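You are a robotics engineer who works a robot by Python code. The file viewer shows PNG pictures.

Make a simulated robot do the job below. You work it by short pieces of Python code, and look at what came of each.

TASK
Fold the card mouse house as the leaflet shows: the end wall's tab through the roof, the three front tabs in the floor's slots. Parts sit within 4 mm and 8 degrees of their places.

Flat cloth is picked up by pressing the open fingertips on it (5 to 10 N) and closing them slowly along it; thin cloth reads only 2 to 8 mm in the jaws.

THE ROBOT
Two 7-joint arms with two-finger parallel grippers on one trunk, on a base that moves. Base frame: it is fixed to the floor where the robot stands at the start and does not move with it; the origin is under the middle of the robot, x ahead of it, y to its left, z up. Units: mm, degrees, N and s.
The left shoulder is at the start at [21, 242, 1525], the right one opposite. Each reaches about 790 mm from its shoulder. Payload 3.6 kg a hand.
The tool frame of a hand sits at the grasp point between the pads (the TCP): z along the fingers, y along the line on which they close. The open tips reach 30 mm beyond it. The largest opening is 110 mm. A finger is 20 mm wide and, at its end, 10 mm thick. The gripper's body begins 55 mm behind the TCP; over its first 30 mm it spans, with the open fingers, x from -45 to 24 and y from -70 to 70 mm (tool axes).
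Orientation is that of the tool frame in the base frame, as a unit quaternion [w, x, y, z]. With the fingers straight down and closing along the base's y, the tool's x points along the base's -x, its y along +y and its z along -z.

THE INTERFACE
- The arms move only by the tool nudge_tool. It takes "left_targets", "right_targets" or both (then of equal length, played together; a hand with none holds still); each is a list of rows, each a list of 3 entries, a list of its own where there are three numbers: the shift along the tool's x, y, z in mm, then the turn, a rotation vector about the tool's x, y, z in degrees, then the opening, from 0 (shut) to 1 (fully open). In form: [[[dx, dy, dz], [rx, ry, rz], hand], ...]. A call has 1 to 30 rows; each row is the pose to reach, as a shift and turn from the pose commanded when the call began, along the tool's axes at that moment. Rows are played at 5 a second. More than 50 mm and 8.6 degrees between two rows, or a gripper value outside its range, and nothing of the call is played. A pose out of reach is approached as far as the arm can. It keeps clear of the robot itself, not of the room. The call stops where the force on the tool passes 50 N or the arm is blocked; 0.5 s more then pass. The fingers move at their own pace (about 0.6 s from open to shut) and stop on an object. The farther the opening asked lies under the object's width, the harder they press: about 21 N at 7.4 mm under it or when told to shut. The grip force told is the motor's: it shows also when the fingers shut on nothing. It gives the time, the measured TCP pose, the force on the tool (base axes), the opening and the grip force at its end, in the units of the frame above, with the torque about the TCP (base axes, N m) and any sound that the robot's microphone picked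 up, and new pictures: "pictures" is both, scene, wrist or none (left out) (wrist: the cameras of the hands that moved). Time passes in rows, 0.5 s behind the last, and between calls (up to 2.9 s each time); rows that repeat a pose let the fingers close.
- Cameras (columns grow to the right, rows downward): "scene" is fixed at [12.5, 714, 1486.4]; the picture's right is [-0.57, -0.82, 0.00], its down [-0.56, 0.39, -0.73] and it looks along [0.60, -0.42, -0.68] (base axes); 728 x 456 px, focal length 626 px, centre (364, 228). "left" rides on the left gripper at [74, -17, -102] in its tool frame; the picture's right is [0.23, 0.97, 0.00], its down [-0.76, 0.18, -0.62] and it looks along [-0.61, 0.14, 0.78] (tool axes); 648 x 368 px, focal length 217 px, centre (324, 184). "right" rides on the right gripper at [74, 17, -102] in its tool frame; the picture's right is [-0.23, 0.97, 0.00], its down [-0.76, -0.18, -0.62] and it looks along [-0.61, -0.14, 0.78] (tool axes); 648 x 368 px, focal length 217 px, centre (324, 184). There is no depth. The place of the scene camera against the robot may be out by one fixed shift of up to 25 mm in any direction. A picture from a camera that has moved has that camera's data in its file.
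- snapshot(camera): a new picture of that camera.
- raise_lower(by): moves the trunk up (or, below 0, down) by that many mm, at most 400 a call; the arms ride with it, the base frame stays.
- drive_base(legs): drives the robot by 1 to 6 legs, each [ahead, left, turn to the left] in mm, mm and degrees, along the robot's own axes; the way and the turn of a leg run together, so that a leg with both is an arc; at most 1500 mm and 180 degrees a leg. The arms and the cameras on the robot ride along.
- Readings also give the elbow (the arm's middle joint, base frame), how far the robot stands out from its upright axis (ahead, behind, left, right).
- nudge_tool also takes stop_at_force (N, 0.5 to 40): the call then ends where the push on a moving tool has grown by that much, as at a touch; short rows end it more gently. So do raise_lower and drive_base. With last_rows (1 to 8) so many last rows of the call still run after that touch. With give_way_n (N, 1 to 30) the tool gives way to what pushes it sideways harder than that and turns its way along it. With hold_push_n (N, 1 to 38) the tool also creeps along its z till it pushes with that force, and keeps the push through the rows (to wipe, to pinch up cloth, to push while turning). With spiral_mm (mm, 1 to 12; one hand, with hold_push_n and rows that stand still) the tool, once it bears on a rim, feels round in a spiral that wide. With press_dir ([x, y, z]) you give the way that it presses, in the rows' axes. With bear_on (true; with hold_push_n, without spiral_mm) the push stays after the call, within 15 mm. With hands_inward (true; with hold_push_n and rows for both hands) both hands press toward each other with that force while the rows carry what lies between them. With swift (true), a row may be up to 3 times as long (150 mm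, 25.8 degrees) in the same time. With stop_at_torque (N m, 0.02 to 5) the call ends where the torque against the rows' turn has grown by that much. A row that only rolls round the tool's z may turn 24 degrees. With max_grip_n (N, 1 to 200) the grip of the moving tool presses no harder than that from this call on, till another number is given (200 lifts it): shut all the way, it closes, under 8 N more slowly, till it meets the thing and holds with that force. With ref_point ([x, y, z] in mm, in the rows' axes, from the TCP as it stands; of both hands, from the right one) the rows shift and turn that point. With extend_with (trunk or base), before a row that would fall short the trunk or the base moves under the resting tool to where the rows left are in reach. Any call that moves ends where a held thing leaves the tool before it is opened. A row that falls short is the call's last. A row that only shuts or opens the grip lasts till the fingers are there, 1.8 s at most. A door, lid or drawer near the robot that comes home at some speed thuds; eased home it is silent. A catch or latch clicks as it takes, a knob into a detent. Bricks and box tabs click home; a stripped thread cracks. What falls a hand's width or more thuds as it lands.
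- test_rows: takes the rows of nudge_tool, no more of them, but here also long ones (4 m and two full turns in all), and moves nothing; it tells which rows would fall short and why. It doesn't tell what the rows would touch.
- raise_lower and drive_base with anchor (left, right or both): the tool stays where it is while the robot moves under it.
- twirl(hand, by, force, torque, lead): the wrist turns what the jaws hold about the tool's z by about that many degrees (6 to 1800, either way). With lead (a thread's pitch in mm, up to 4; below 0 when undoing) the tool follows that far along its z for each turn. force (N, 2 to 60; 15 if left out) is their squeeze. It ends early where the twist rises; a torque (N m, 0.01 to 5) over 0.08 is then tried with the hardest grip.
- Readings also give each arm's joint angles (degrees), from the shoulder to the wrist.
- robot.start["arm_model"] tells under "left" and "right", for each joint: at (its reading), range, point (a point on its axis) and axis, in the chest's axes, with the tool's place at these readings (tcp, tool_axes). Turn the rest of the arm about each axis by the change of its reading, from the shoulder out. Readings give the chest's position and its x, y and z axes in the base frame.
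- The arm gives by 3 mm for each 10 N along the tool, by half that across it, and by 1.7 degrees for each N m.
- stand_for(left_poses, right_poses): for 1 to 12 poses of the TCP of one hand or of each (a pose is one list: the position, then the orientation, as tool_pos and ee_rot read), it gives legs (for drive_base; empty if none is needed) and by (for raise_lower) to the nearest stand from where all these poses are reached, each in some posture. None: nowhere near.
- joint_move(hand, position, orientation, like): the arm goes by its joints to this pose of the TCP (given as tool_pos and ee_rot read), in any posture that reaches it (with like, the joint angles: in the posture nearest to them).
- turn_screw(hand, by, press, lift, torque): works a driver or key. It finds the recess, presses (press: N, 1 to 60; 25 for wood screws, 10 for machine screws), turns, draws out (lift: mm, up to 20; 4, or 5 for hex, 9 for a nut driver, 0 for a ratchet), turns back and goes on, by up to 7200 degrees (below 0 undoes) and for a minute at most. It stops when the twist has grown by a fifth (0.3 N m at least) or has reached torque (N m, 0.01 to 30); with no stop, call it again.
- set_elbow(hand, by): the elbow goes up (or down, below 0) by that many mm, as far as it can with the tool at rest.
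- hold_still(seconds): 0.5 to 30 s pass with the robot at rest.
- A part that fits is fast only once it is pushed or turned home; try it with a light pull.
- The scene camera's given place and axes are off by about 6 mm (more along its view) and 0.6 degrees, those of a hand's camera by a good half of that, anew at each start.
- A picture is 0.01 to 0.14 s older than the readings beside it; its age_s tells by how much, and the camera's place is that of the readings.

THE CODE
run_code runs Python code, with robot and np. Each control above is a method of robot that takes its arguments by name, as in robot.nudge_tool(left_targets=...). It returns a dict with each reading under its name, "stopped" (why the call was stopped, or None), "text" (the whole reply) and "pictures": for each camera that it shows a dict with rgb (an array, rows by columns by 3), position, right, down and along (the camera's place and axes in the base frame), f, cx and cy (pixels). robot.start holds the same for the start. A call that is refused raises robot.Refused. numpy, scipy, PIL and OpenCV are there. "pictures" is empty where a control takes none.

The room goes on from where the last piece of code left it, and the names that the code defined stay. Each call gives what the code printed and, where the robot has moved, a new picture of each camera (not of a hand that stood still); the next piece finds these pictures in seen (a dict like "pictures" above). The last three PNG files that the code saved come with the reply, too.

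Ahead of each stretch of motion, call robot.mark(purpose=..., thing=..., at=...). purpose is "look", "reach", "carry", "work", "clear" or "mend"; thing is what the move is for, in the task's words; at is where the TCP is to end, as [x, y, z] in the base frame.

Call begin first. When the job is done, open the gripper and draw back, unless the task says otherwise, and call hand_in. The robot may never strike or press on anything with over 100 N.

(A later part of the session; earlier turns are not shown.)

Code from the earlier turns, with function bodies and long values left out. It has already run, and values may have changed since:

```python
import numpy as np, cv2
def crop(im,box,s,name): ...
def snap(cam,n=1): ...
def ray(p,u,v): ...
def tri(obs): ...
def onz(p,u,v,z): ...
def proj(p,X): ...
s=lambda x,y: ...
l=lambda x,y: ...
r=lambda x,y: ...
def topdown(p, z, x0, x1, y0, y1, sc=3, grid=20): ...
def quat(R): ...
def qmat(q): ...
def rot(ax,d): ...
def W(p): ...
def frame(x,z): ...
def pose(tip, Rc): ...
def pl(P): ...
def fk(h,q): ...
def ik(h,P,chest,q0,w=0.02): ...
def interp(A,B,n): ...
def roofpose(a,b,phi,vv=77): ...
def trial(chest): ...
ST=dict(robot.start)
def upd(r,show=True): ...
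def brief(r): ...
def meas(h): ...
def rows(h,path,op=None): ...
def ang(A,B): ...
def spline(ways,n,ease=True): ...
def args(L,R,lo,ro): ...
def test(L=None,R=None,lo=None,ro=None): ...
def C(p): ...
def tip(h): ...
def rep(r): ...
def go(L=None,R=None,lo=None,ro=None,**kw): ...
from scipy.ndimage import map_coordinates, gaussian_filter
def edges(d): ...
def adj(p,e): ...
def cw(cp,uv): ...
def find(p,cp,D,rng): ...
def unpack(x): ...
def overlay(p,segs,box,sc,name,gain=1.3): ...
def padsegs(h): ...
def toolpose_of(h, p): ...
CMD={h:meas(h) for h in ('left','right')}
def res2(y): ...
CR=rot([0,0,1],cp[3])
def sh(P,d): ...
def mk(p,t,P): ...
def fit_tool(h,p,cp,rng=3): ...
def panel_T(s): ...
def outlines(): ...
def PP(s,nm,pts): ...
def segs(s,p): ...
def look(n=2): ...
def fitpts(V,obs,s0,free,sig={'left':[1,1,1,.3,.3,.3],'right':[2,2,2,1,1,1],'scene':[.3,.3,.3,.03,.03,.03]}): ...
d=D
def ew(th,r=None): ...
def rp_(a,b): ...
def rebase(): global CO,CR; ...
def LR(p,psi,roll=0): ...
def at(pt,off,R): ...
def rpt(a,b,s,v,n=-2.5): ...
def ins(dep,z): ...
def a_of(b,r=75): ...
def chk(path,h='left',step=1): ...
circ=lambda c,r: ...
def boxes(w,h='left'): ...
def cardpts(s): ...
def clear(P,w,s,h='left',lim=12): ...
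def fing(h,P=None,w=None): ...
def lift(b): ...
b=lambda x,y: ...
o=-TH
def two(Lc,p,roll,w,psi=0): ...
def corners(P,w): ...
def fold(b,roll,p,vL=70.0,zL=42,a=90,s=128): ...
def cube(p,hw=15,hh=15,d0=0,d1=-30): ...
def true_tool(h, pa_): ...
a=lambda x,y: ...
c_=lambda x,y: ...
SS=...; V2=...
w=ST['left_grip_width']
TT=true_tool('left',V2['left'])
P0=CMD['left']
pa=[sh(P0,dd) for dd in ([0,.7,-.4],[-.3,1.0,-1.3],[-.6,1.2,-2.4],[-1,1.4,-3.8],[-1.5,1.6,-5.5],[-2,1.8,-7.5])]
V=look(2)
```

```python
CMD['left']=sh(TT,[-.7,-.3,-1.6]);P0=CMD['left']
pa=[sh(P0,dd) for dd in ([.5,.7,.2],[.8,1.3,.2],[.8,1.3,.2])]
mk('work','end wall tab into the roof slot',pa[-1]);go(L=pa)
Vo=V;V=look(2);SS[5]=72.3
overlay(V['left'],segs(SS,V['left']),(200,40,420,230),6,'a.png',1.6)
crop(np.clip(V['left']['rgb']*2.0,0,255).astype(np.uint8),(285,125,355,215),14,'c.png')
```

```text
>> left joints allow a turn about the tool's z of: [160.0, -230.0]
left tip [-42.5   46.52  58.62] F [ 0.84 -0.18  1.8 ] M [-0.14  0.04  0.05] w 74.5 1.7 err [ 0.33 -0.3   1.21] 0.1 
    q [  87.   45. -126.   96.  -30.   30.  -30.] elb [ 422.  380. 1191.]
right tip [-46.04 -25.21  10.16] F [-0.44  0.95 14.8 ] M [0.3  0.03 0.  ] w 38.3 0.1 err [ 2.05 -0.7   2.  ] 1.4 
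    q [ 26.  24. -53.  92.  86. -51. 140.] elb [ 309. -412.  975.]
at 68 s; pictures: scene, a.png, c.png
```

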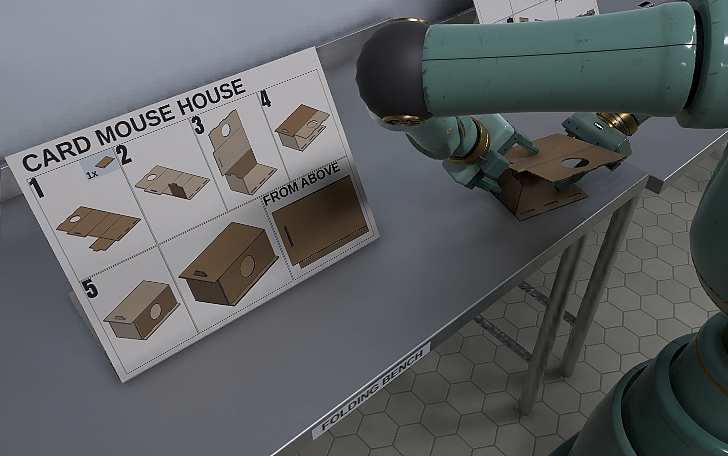

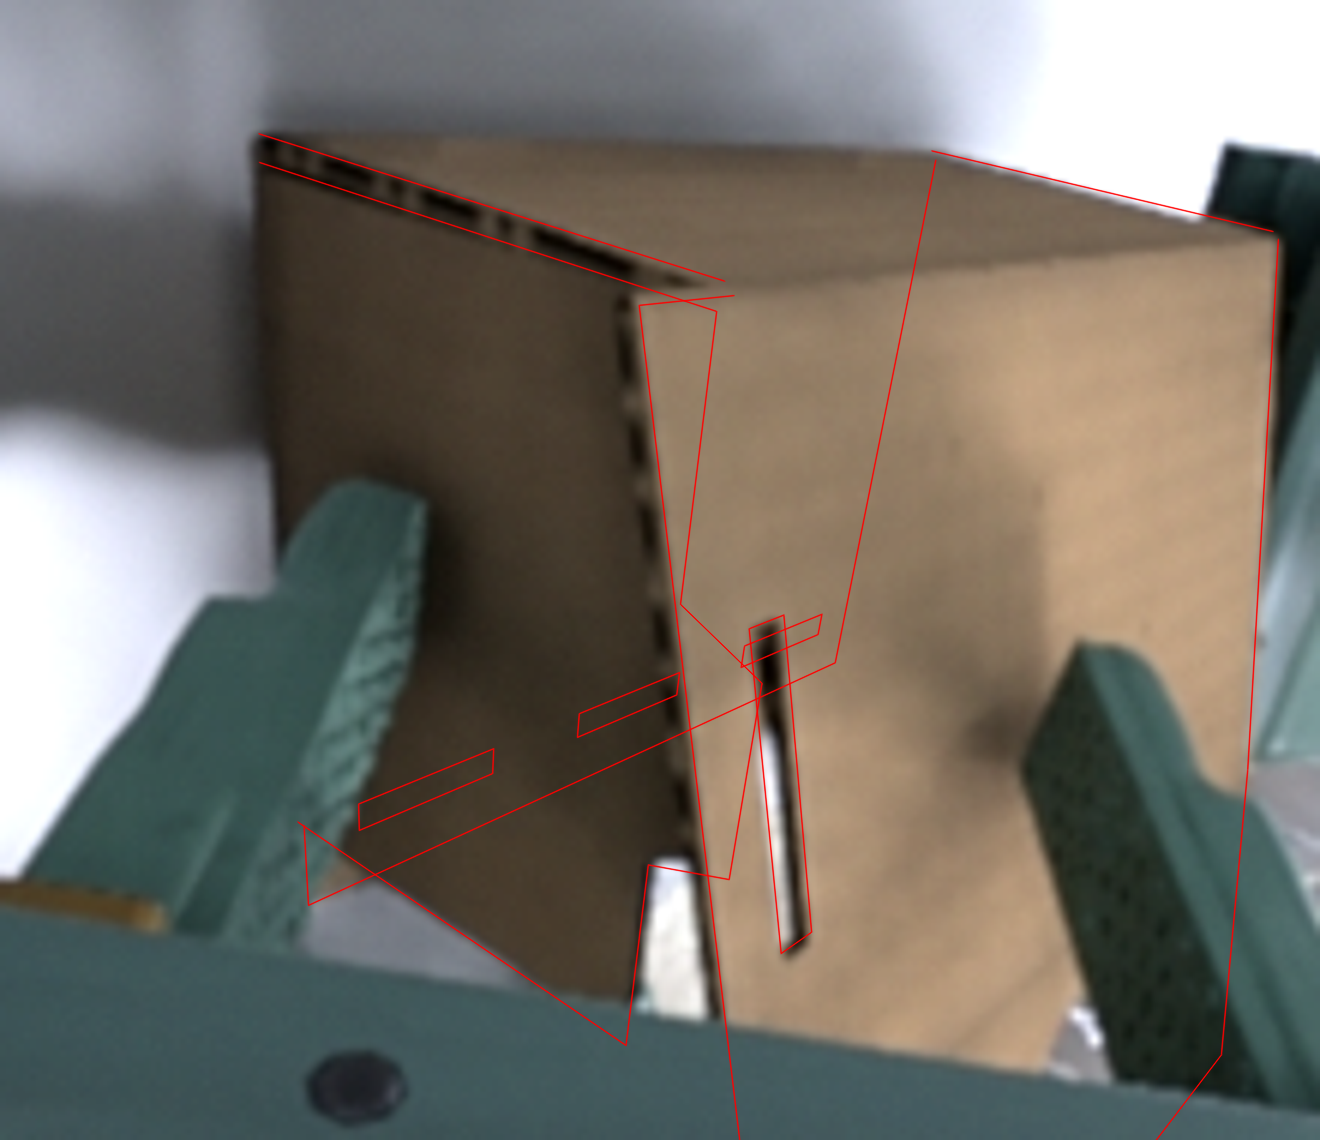

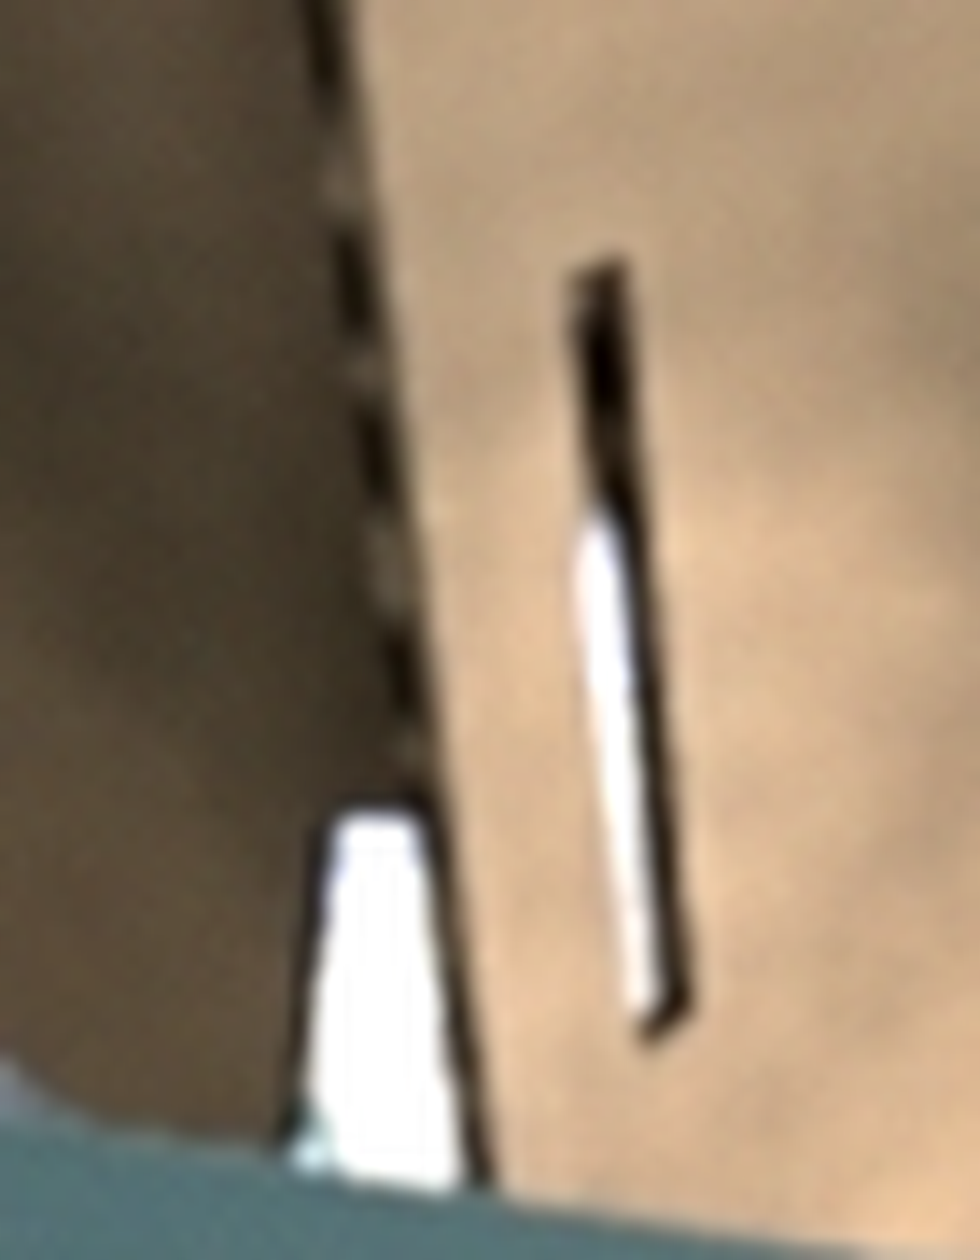

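```python
P0=CMD['left']
pa=[sh(P0,dd) for dd in ([1.5,0,.6],[3,-.2,.8],[3,-.2,.8])]
mk('work','end wall tab into the roof slot',pa[-1]);go(L=pa)
V=look(2)
overlay(V['left'],segs(SS,V['left']),(200,40,420,230),6,'a.png',1.6)
crop(np.clip(V['left']['rgb']*2.0,0,255).astype(np.uint8),(285,125,355,215),14,'c.png')
```

```text
>> left joints allow a turn about the tool's z of: [160.0, -230.0]
left tip [-40.03  48.14  58.96] F [-0.63  2.23  0.7 ] M [0.04 0.09 0.  ] w 74.4 0.8 err [-0.18  1.48  0.81] 0.1 
    q [  87.   45. -126.   96.  -30.   31.  -30.] elb [ 425.  381. 1189.]
right tip [-46.09 -25.13  10.22] F [-0.03 -0.51 14.7 ] M [ 0.25  0.06 -0.04] w 38.3 0.1 err [ 2.03 -0.61  2.1 ] 1.3 
    q [ 26.  24. -53.  92.  86. -51. 140.] elb [ 309. -412.  975.]
at 69 s; pictures: scene, a.png, c.png
```

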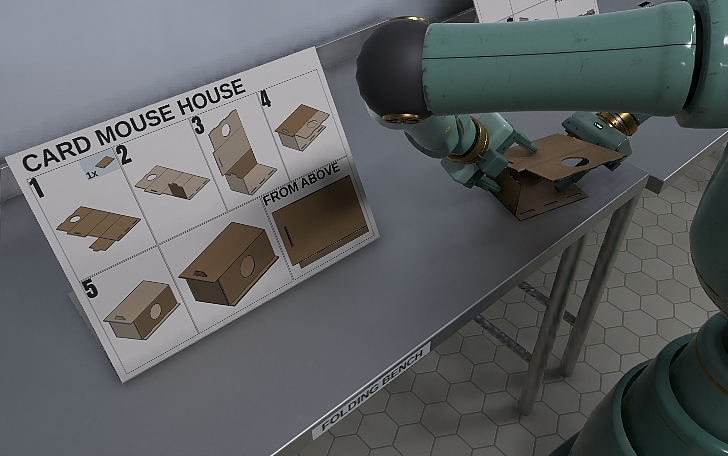

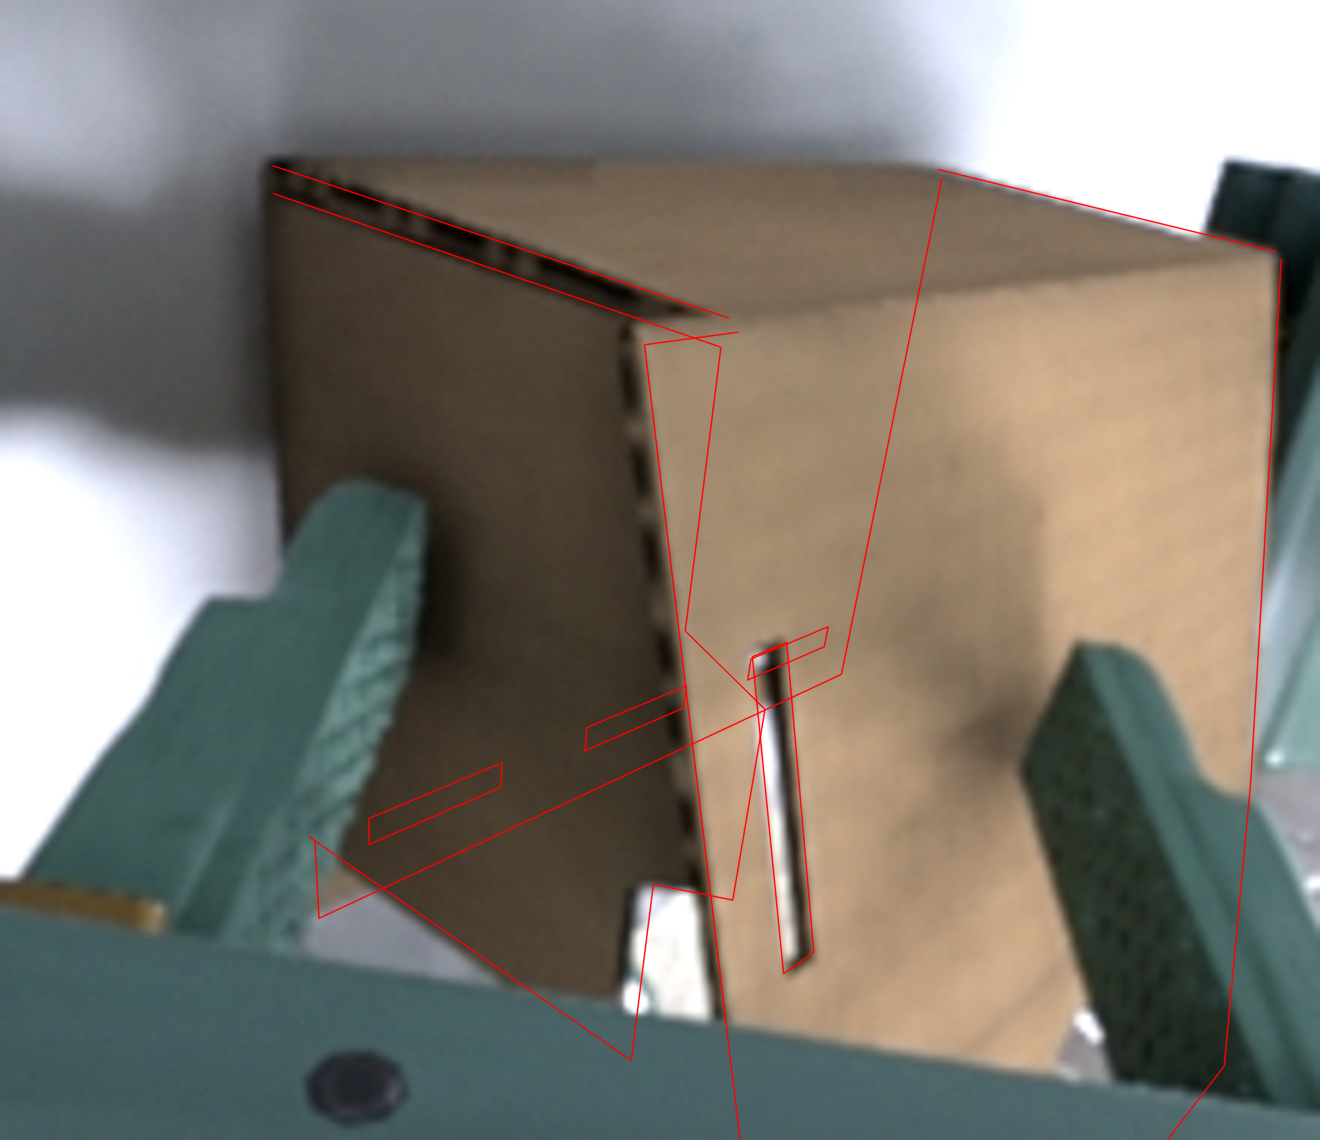

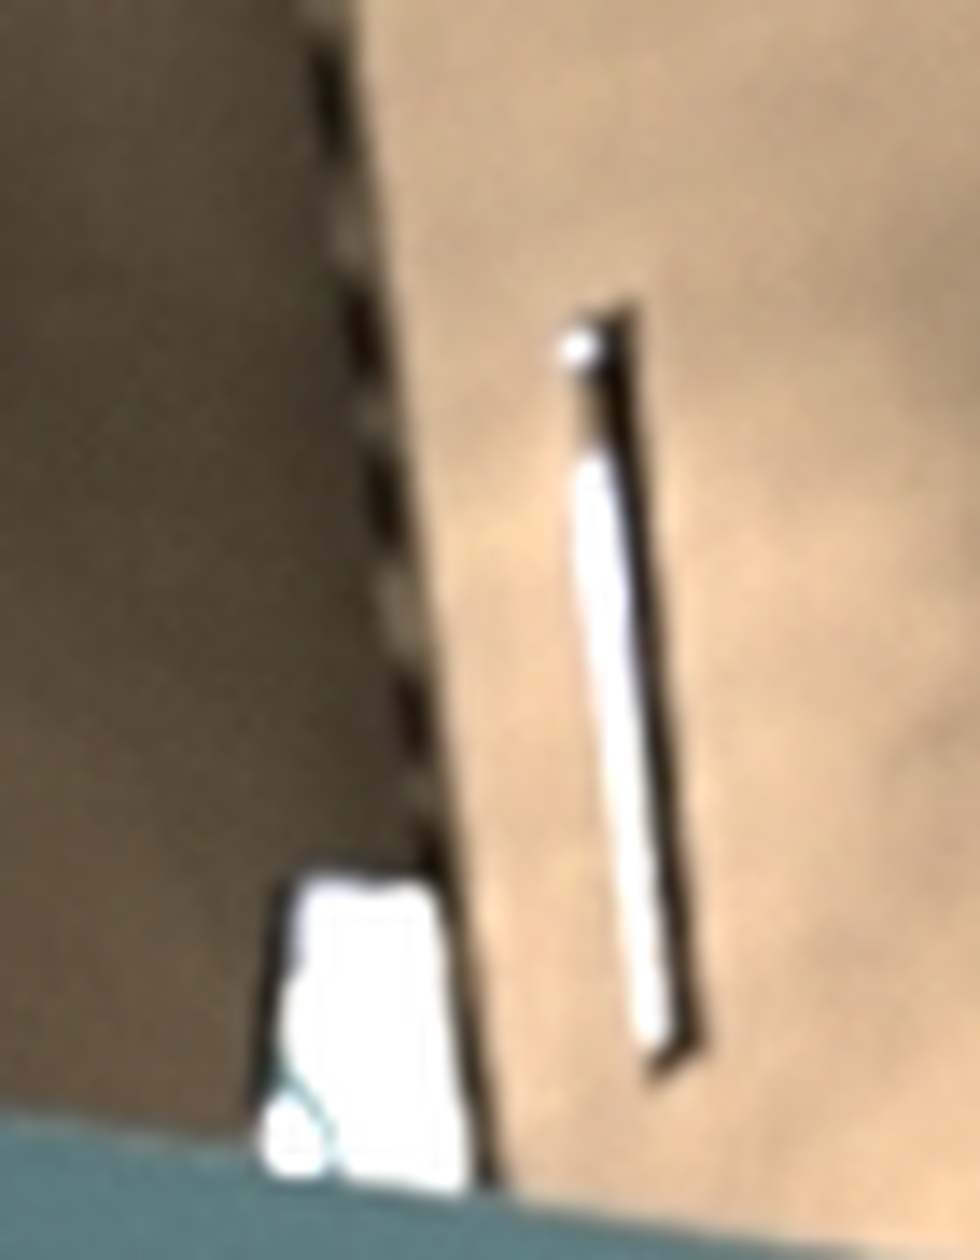

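```python
def tabcue(p):
    g=gaussian_filter(p['rgb'][...,2].astype(float),.4);sub=g[130:206,295:345]
    from scipy.ndimage import label,zoom
    z=zoom(sub,8,order=3);lab,n=label(z>0.72*np.percentile(z,99.5));cs=[]
    for i in range(1,n+1):
        yy,xx=np.nonzero(lab==i)
        if len(yy)>1500: cs.append((xx.mean(),yy,xx))
    cs.sort(key=lambda c:c[0]);_,y0,x0=cs[0];_,y1,x1=cs[-1]
    top=np.percentile(y0,1);k=(y0>top+16)&(y0<top+24)
    return round((y1.max()-top)*14/8),round((x0[k].max()-x0[k].min())*14/8)
print('inner catch',tabcue(Vo['left']),'t66',tabcue(V2['left']),'now',tabcue(V['left']))
P0=CMD['left'];mk('work','end wall tab into the roof slot',sh(P0,[0,-1.8,0]))
go(L=[sh(P0,[0,-.9,0]),sh(P0,[0,-1.8,0])])
V=look(2);print(tabcue(V['left']))
crop(np.clip(V['left']['rgb']*2.0,0,255).astype(np.uint8),(285,125,355,215),14,'c.png')
```

```text
inner catch (79, 75) t66 (173, 68) now (135, 128)
>> left joints allow a turn about the tool's z of: [160.0, -230.0]
left tip [-39.36  46.56  58.51] F [0.37 2.28 1.4 ] M [0.01 0.06 0.05] w 74.7 1.5 err [0.47 1.66 0.41] 0.2 
    q [  87.   44. -126.   96.  -30.   30.  -29.] elb [ 425.  380. 1194.]
right tip [-46.11 -25.03  10.12] F [ 0.09 -0.59 14.2 ] M [0.25 0.12 0.02] w 38.4 0.1 err [ 2.02 -0.51  2.  ] 1.3 
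    q [ 26.  24. -53.  92.  86. -51. 140.] elb [ 309. -412.  975.]
(121, 86)
at 70 s; pictures: scene, c.png
```

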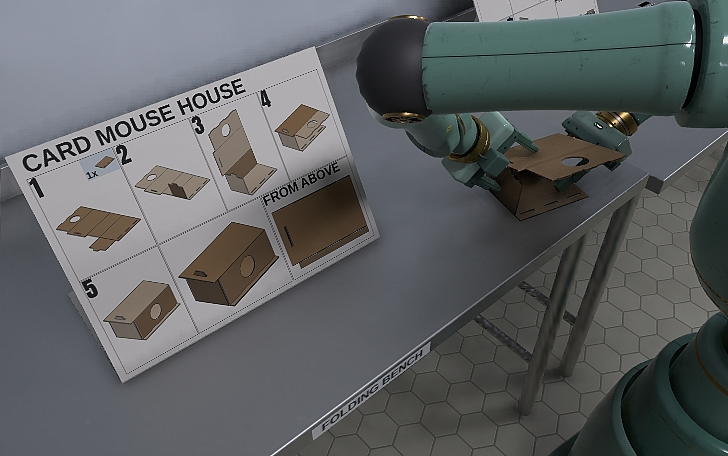

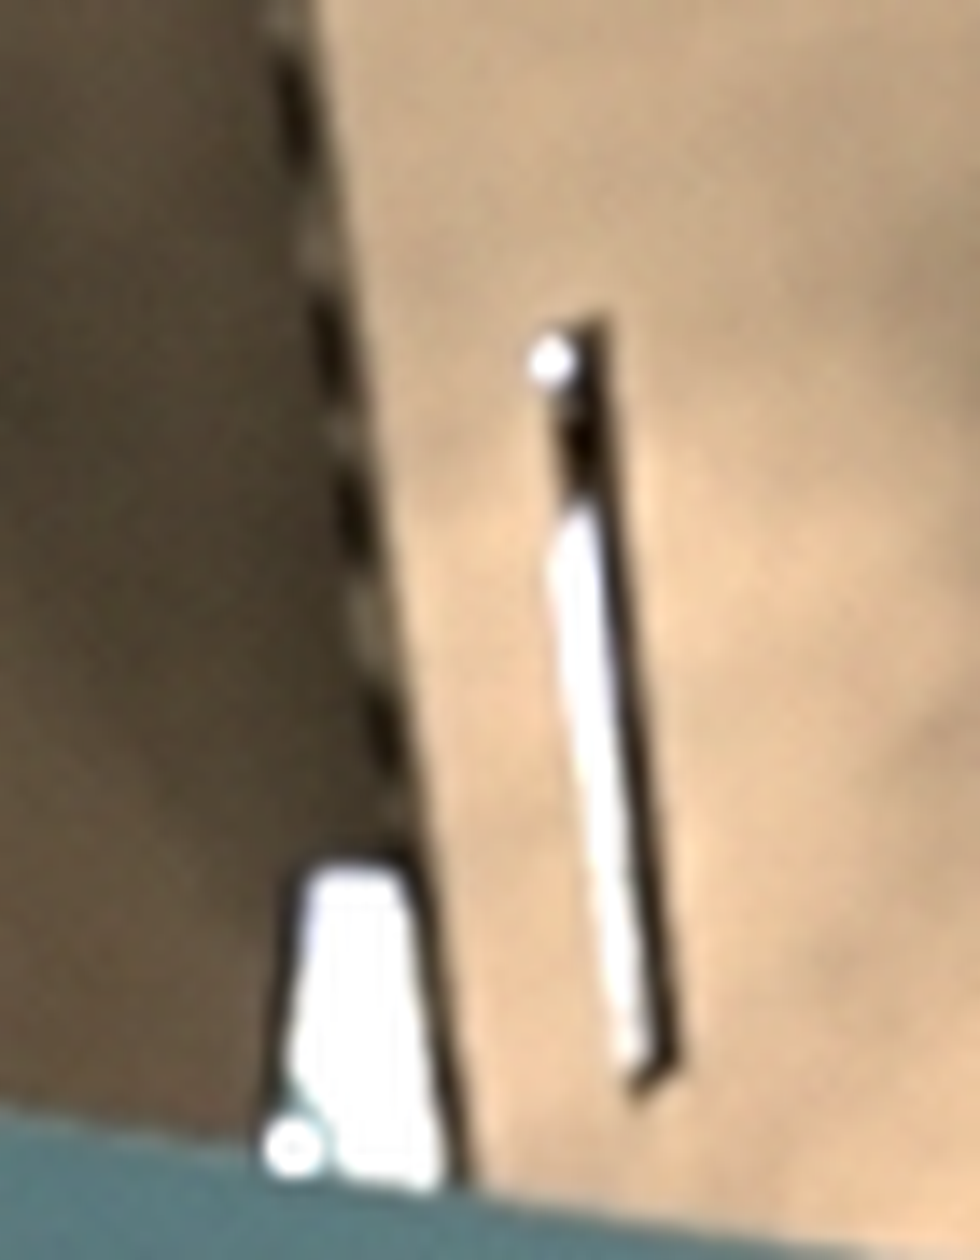

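```python
P0=CMD['left'];mk('work','end wall tab into the roof slot',sh(P0,[0,.5,-2]))
go(L=[sh(P0,[0,.4,-.8]),sh(P0,[-.2,.5,-2])])
V=look(2);print(tabcue(V['left']))
crop(np.clip(V['left']['rgb']*2.0,0,255).astype(np.uint8),(285,125,355,215),14,'c.png')
```

```text
>> left joints allow a turn about the tool's z of: [160.0, -230.0]
left tip [-39.42  47.77  57.12] F [0.27 2.26 3.2 ] M [-0.01  0.03  0.  ] w 74.5 0.7 err [0.58 2.46 0.91] 0.1 
    q [  87.   44. -126.   96.  -30.   30.  -30.] elb [ 427.  380. 1190.]
right tip [-46.11 -25.03  10.12] F [-0.33  0.15 13.4 ] M [0.23 0.09 0.  ] w 38.4 0.0 err [ 2.02 -0.51  2.  ] 1.3 
    q [ 26.  24. -53.  92.  86. -51. 140.] elb [ 309. -412.  975.]
(131, 61)
at 70 s; pictures: scene, c.png
```

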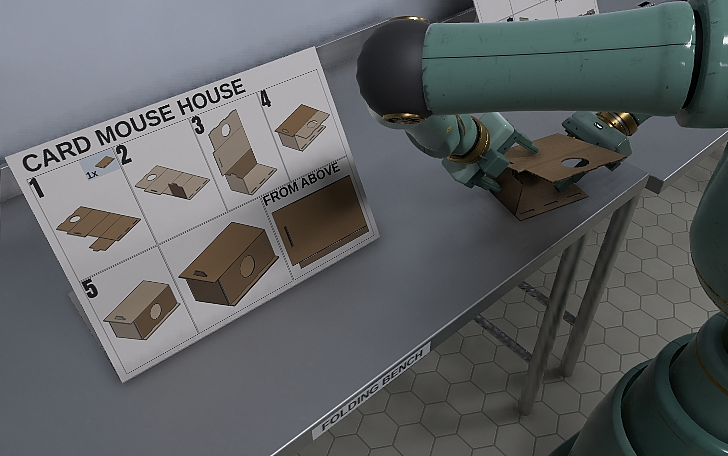

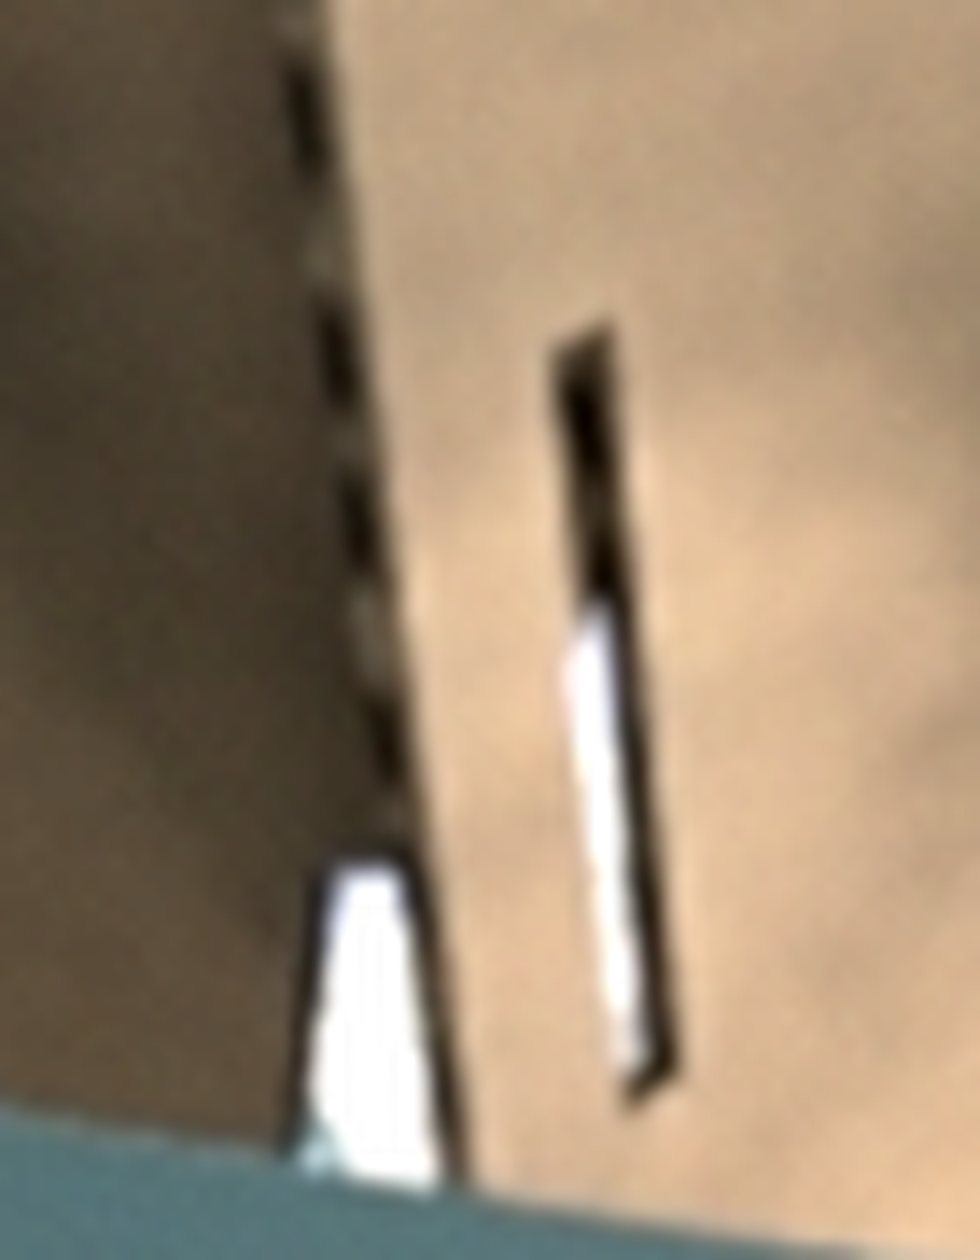

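```python
w=74.1;Lc,Uc=corners(CMD['left'],w);print(Lc,Uc)
Rc=CR.T@CMD['left'][1];pa=[];ws=[]
for i,w_ in enumerate([74.1,74.1,69,64,59,54,49.5,45,41,41]):
    zU=Uc[2]+min(3.5,2*(i+1));vL=Lc[1]+min(3.0,1.5*(i+1));yv=Rc[:,1]*(w_+1)
    pa.append(at([Uc[0]-yv[0],vL,zU-yv[2]],[-9.6,-(w_/2+.5),0],Rc));ws.append(w_)
print(corners(pa[-1],41),clear(pa[-1],41,[0,0,0,89,90,70,2]))
mk('mend','end wall tab into the roof slot',pa[-1]);go(L=pa,lo=np.array(ws)/110)
V=look(2);SS[3:6]=89.5,90,70
overlay(V['left'],segs(SS,V['left']),(200,40,420,230),6,'a.png',1.6)
overlay(V['scene'],segs(SS,V['scene']),(470,110,640,230),9,'b.png',1.8)
crop(np.clip(V['left']['rgb']*2.0,0,255).astype(np.uint8),(285,125,355,215),14,'c.png')
```

```text
[-46.28  69.44  26.45] [-52.83  21.23  83.66]
(array([-49.17,  72.44,  55.16]), array([-52.83,  45.48,  87.16])) {'f-/end': 1.2, 'f-/roof': 7.6, 'f-2/roof': 11.9, 'f+/roof': 1.4}
>> left joints allow a turn about the tool's z of: [160.0, -230.0]
left tip [-39.74  58.73  72.33] F [0.28 0.14 0.8 ] M [0.02 0.   0.02] w 40.3 0.9 err [ 1.72 -0.19  0.01] 0.6 
    q [  89.   47. -126.   97.  -32.   33.  -30.] elb [ 418.  388. 1204.]
right tip [-45.96 -25.09  10.16] F [ 0.82  0.63 14.  ] M [0.26 0.1  0.01] w 38.1 0.0 err [ 2.13 -0.59  2.  ] 1.4 
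    q [ 26.  24. -53.  92.  86. -51. 140.] elb [ 309. -412.  975.]
at 72 s; pictures: scene, left, a.png, b.png, c.png
```

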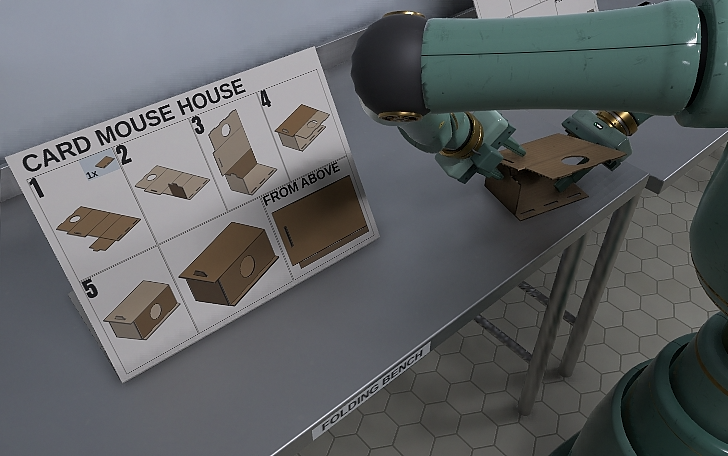

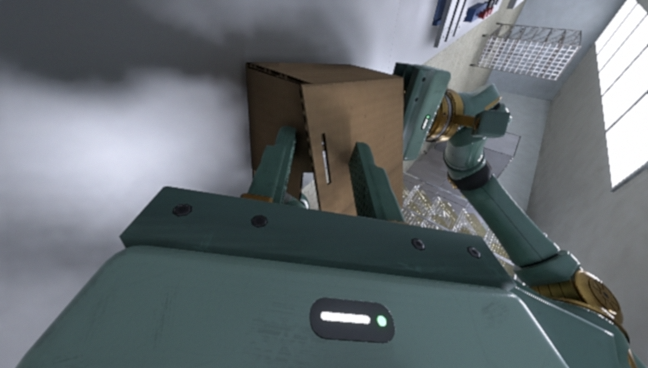

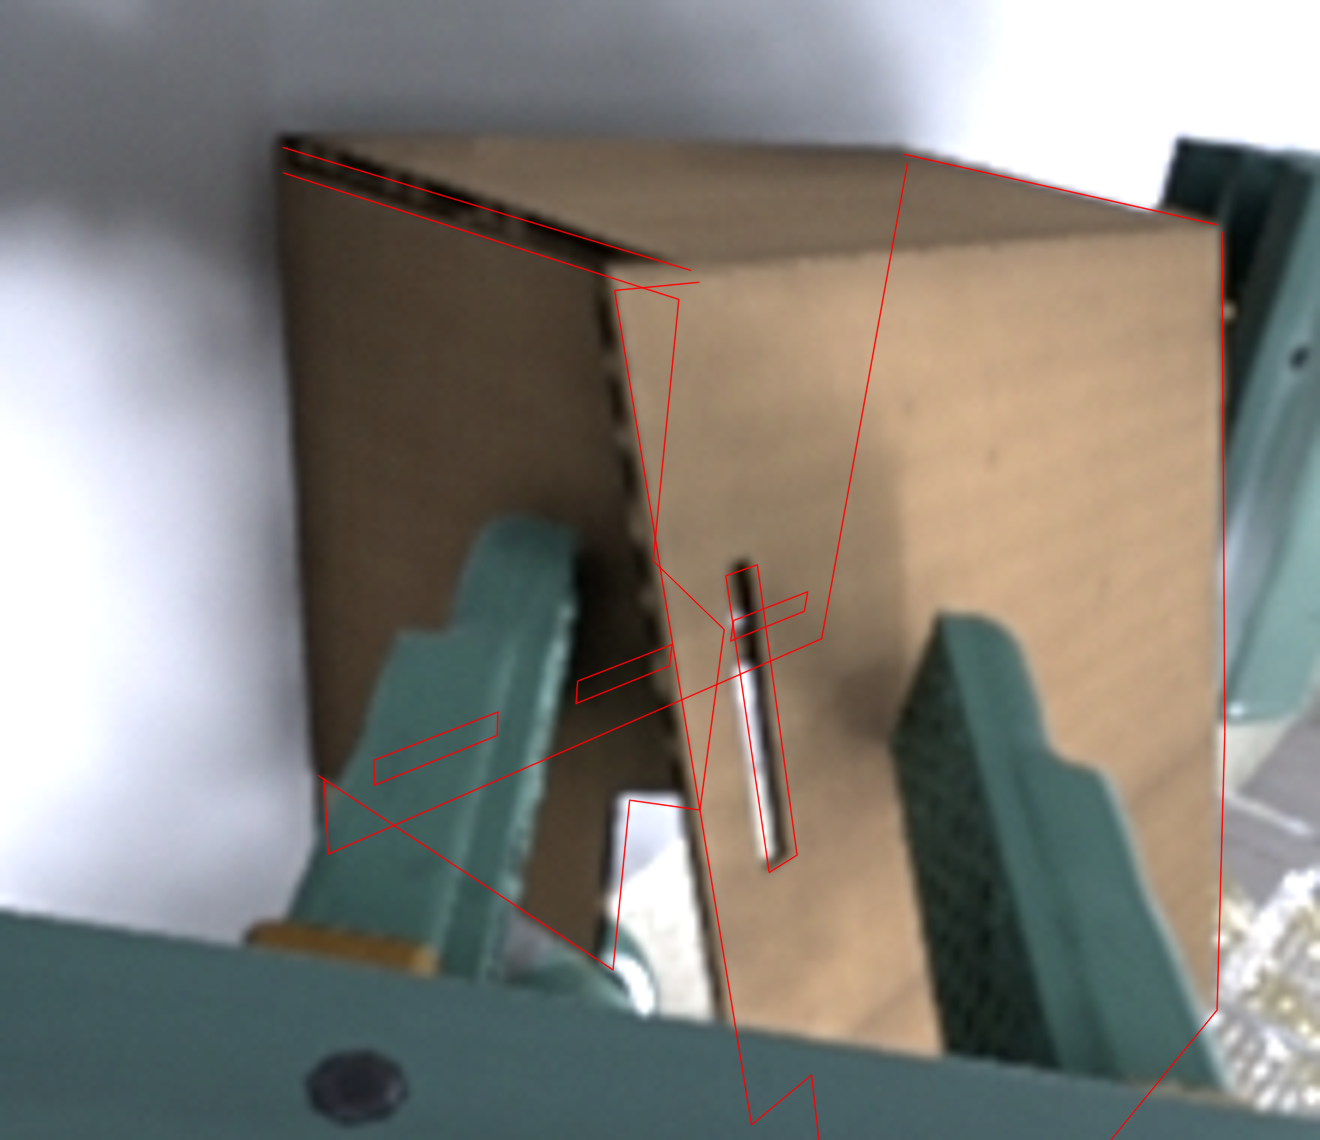

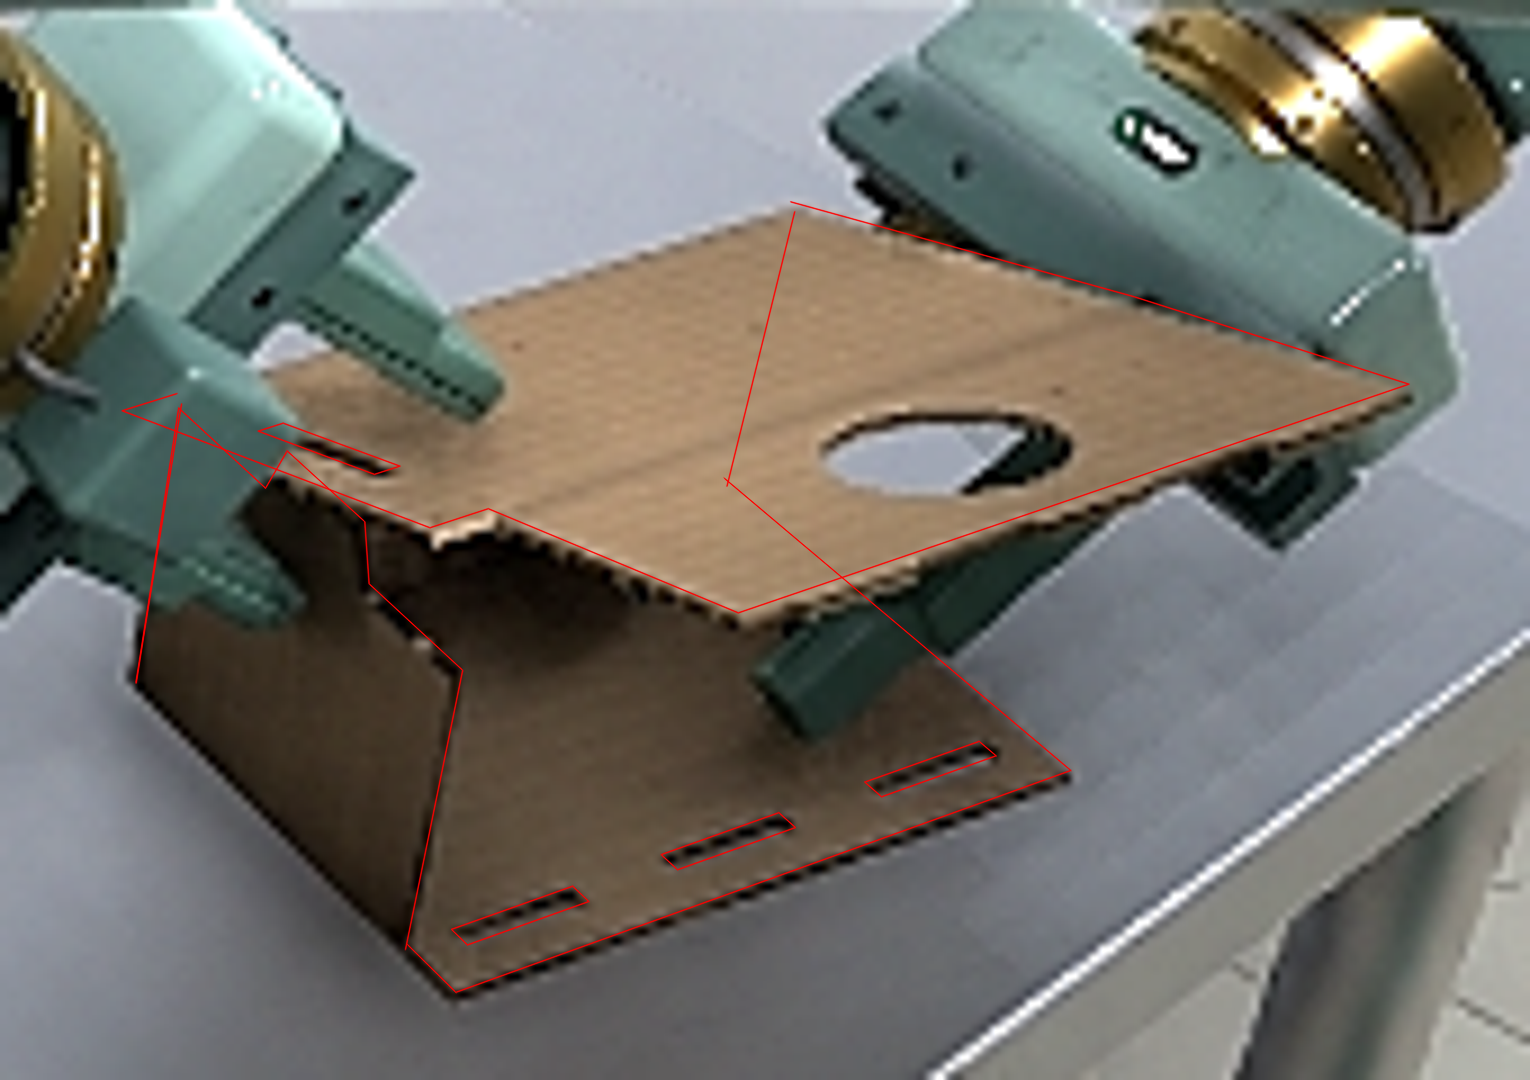

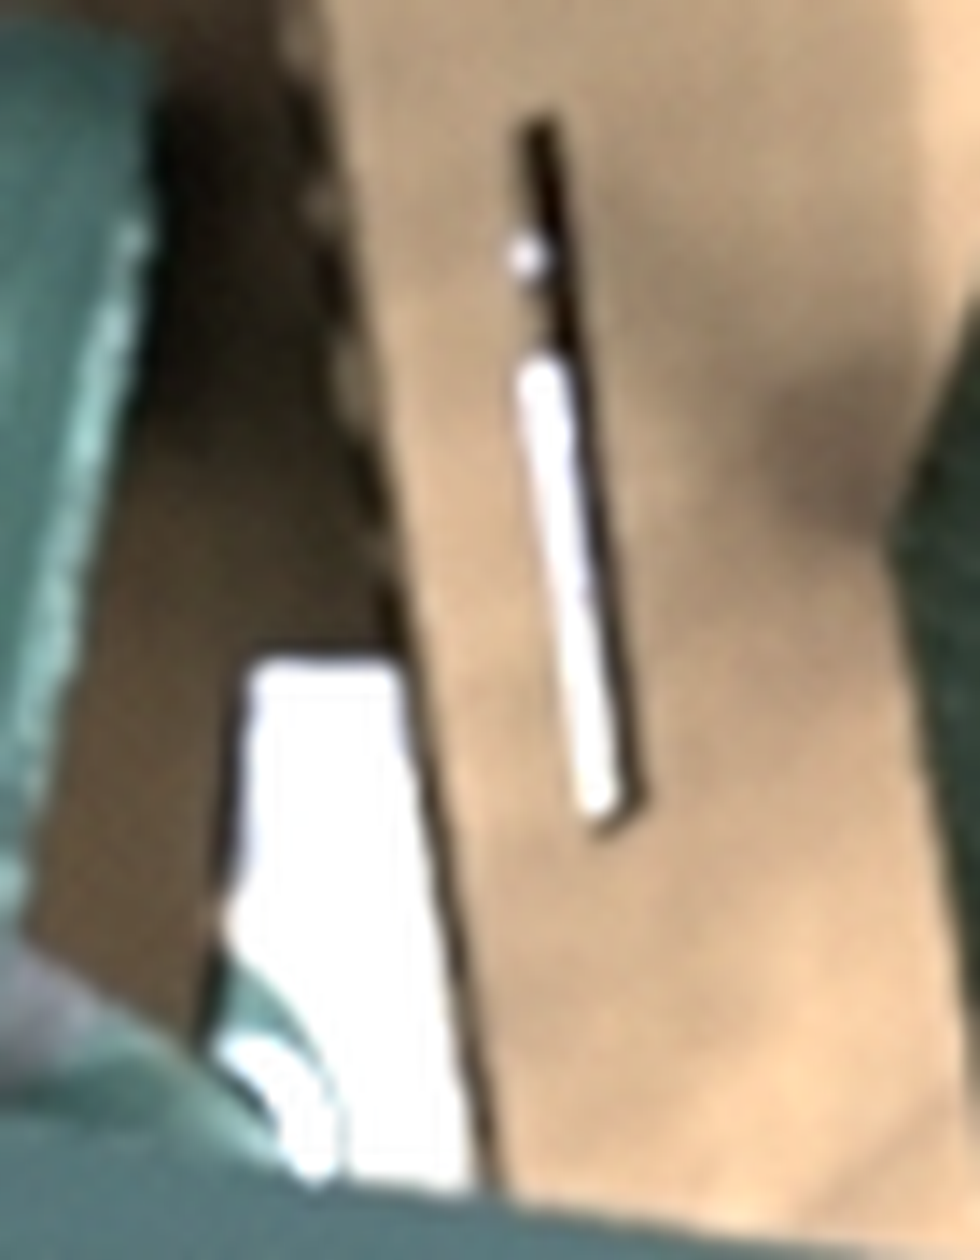

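```python
SS,V2=fitpts(V,[('left','roof',(65,82.1,o),a(610,272)),('left','back',(0,70.1,o),a(279,135)),('left','back',(0,-70.1,o),a(906,149)),('left','roof',(65,-70.1,o),a(1220,225)),('left','roof',(93.3,72.3,o),a(722,563)),('left','roof',(126.7,72.3,o),a(759,873)),('left','end',(d['t0'],d['eh'],0),a(618,793)),
('scene','end',(d['e0'],d['eh'],0),c_(464,675)),('scene','floor',(d['lip'],70.1),c_(456,992)),('scene','floor',(d['lip'],-70.1),c_(1071,769)),('scene','front',(218,70.1,o),c_(743,619)),('scene','front',(218,-70.1,o),c_(1412,391)),('scene','roof',(65,-70.1,o),c_(792,209)),('scene','roof',(155,82.1,o),c_(434,535))],SS,[0,1,2,3,4,5,6])
w=ST['left_grip_width'];TT=true_tool('left',V2['left']);print(corners(TT,w),corners(CMD['left'],w),C(PP(SS,'end',(-40,69+55,o))))
print('tab',C(PP(SS,'end',[(d['tt1'],d['th'],0),(d['tt1'],d['th'],o)])),'slot',C(PP(SS,'roof',[(99,67.3,0),(99,72.3,0)])))
```

```text
state [-0.48  0.07  0.11 86.62 90.04 70.54  1.18] sd [0.82 0.72 0.18 0.45 0.29 0.46 1.04] maxres px 1.55 {'left': array([ 0.43,  0.71,  1.35,  0.05,  0.04, -0.21]), 'scene': array([-0.13, -0.08,  0.01,  0.02, -0.02, -0.01])}
(array([-48.38,  72.77,  54.38]), array([-52.15,  46.3 ,  85.85])) (array([-49.2 ,  72.22,  55.43]), array([-52.8 ,  45.7 ,  86.89])) [[-40.62  73.49  55.38]]
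tab [[-33.3   72.2   75.85]
 [-33.31  74.7   75.7 ]] slot [[-33.13  67.31  75.68]
 [-33.14  72.31  75.68]]
at 72 s; pictures: none, as the robot has not moved
```

```python
P0=CMD['left'];mk('work','end wall tab into the roof slot',sh(P0,[0,-3.3,-.8]))
go(L=[sh(P0,[0,-1.4,-.4]),sh(P0,[0,-2.6,-.8]),sh(P0,[0,-3.3,-.8])])
V=look(2);SS[3]=89.4;SS[5]=71.3
overlay(V['left'],segs(SS,V['left']),(200,40,420,230),6,'a.png',1.6)
overlay(V['scene'],segs(SS,V['scene']),(470,110,640,230),9,'b.png',1.8)
crop(np.clip(V['left']['rgb']*2.0,0,255).astype(np.uint8),(285,125,355,215),14,'c.png')
```

```text
>> left joints allow a turn about the tool's z of: [160.0, -230.0]
left tip [-40.95  55.93  71.23] F [1.11 1.38 1.6 ] M [-0.   -0.04  0.01] w 40.7 1.2 err [ 0.51  0.3  -0.29] 0.6 
    q [  89.   47. -126.   98.  -32.   32.  -30.] elb [ 417.  386. 1201.]
right tip [-45.97 -25.    10.16] F [-0.35 -0.36 14.2 ] M [ 0.3   0.06 -0.01] w 38.1 0.2 err [ 2.12 -0.49  2.  ] 1.4 
    q [ 26.  24. -53.  92.  86. -51. 140.] elb [ 309. -412.  975.]
at 73 s; pictures: scene, left, a.png, b.png, c.png
```

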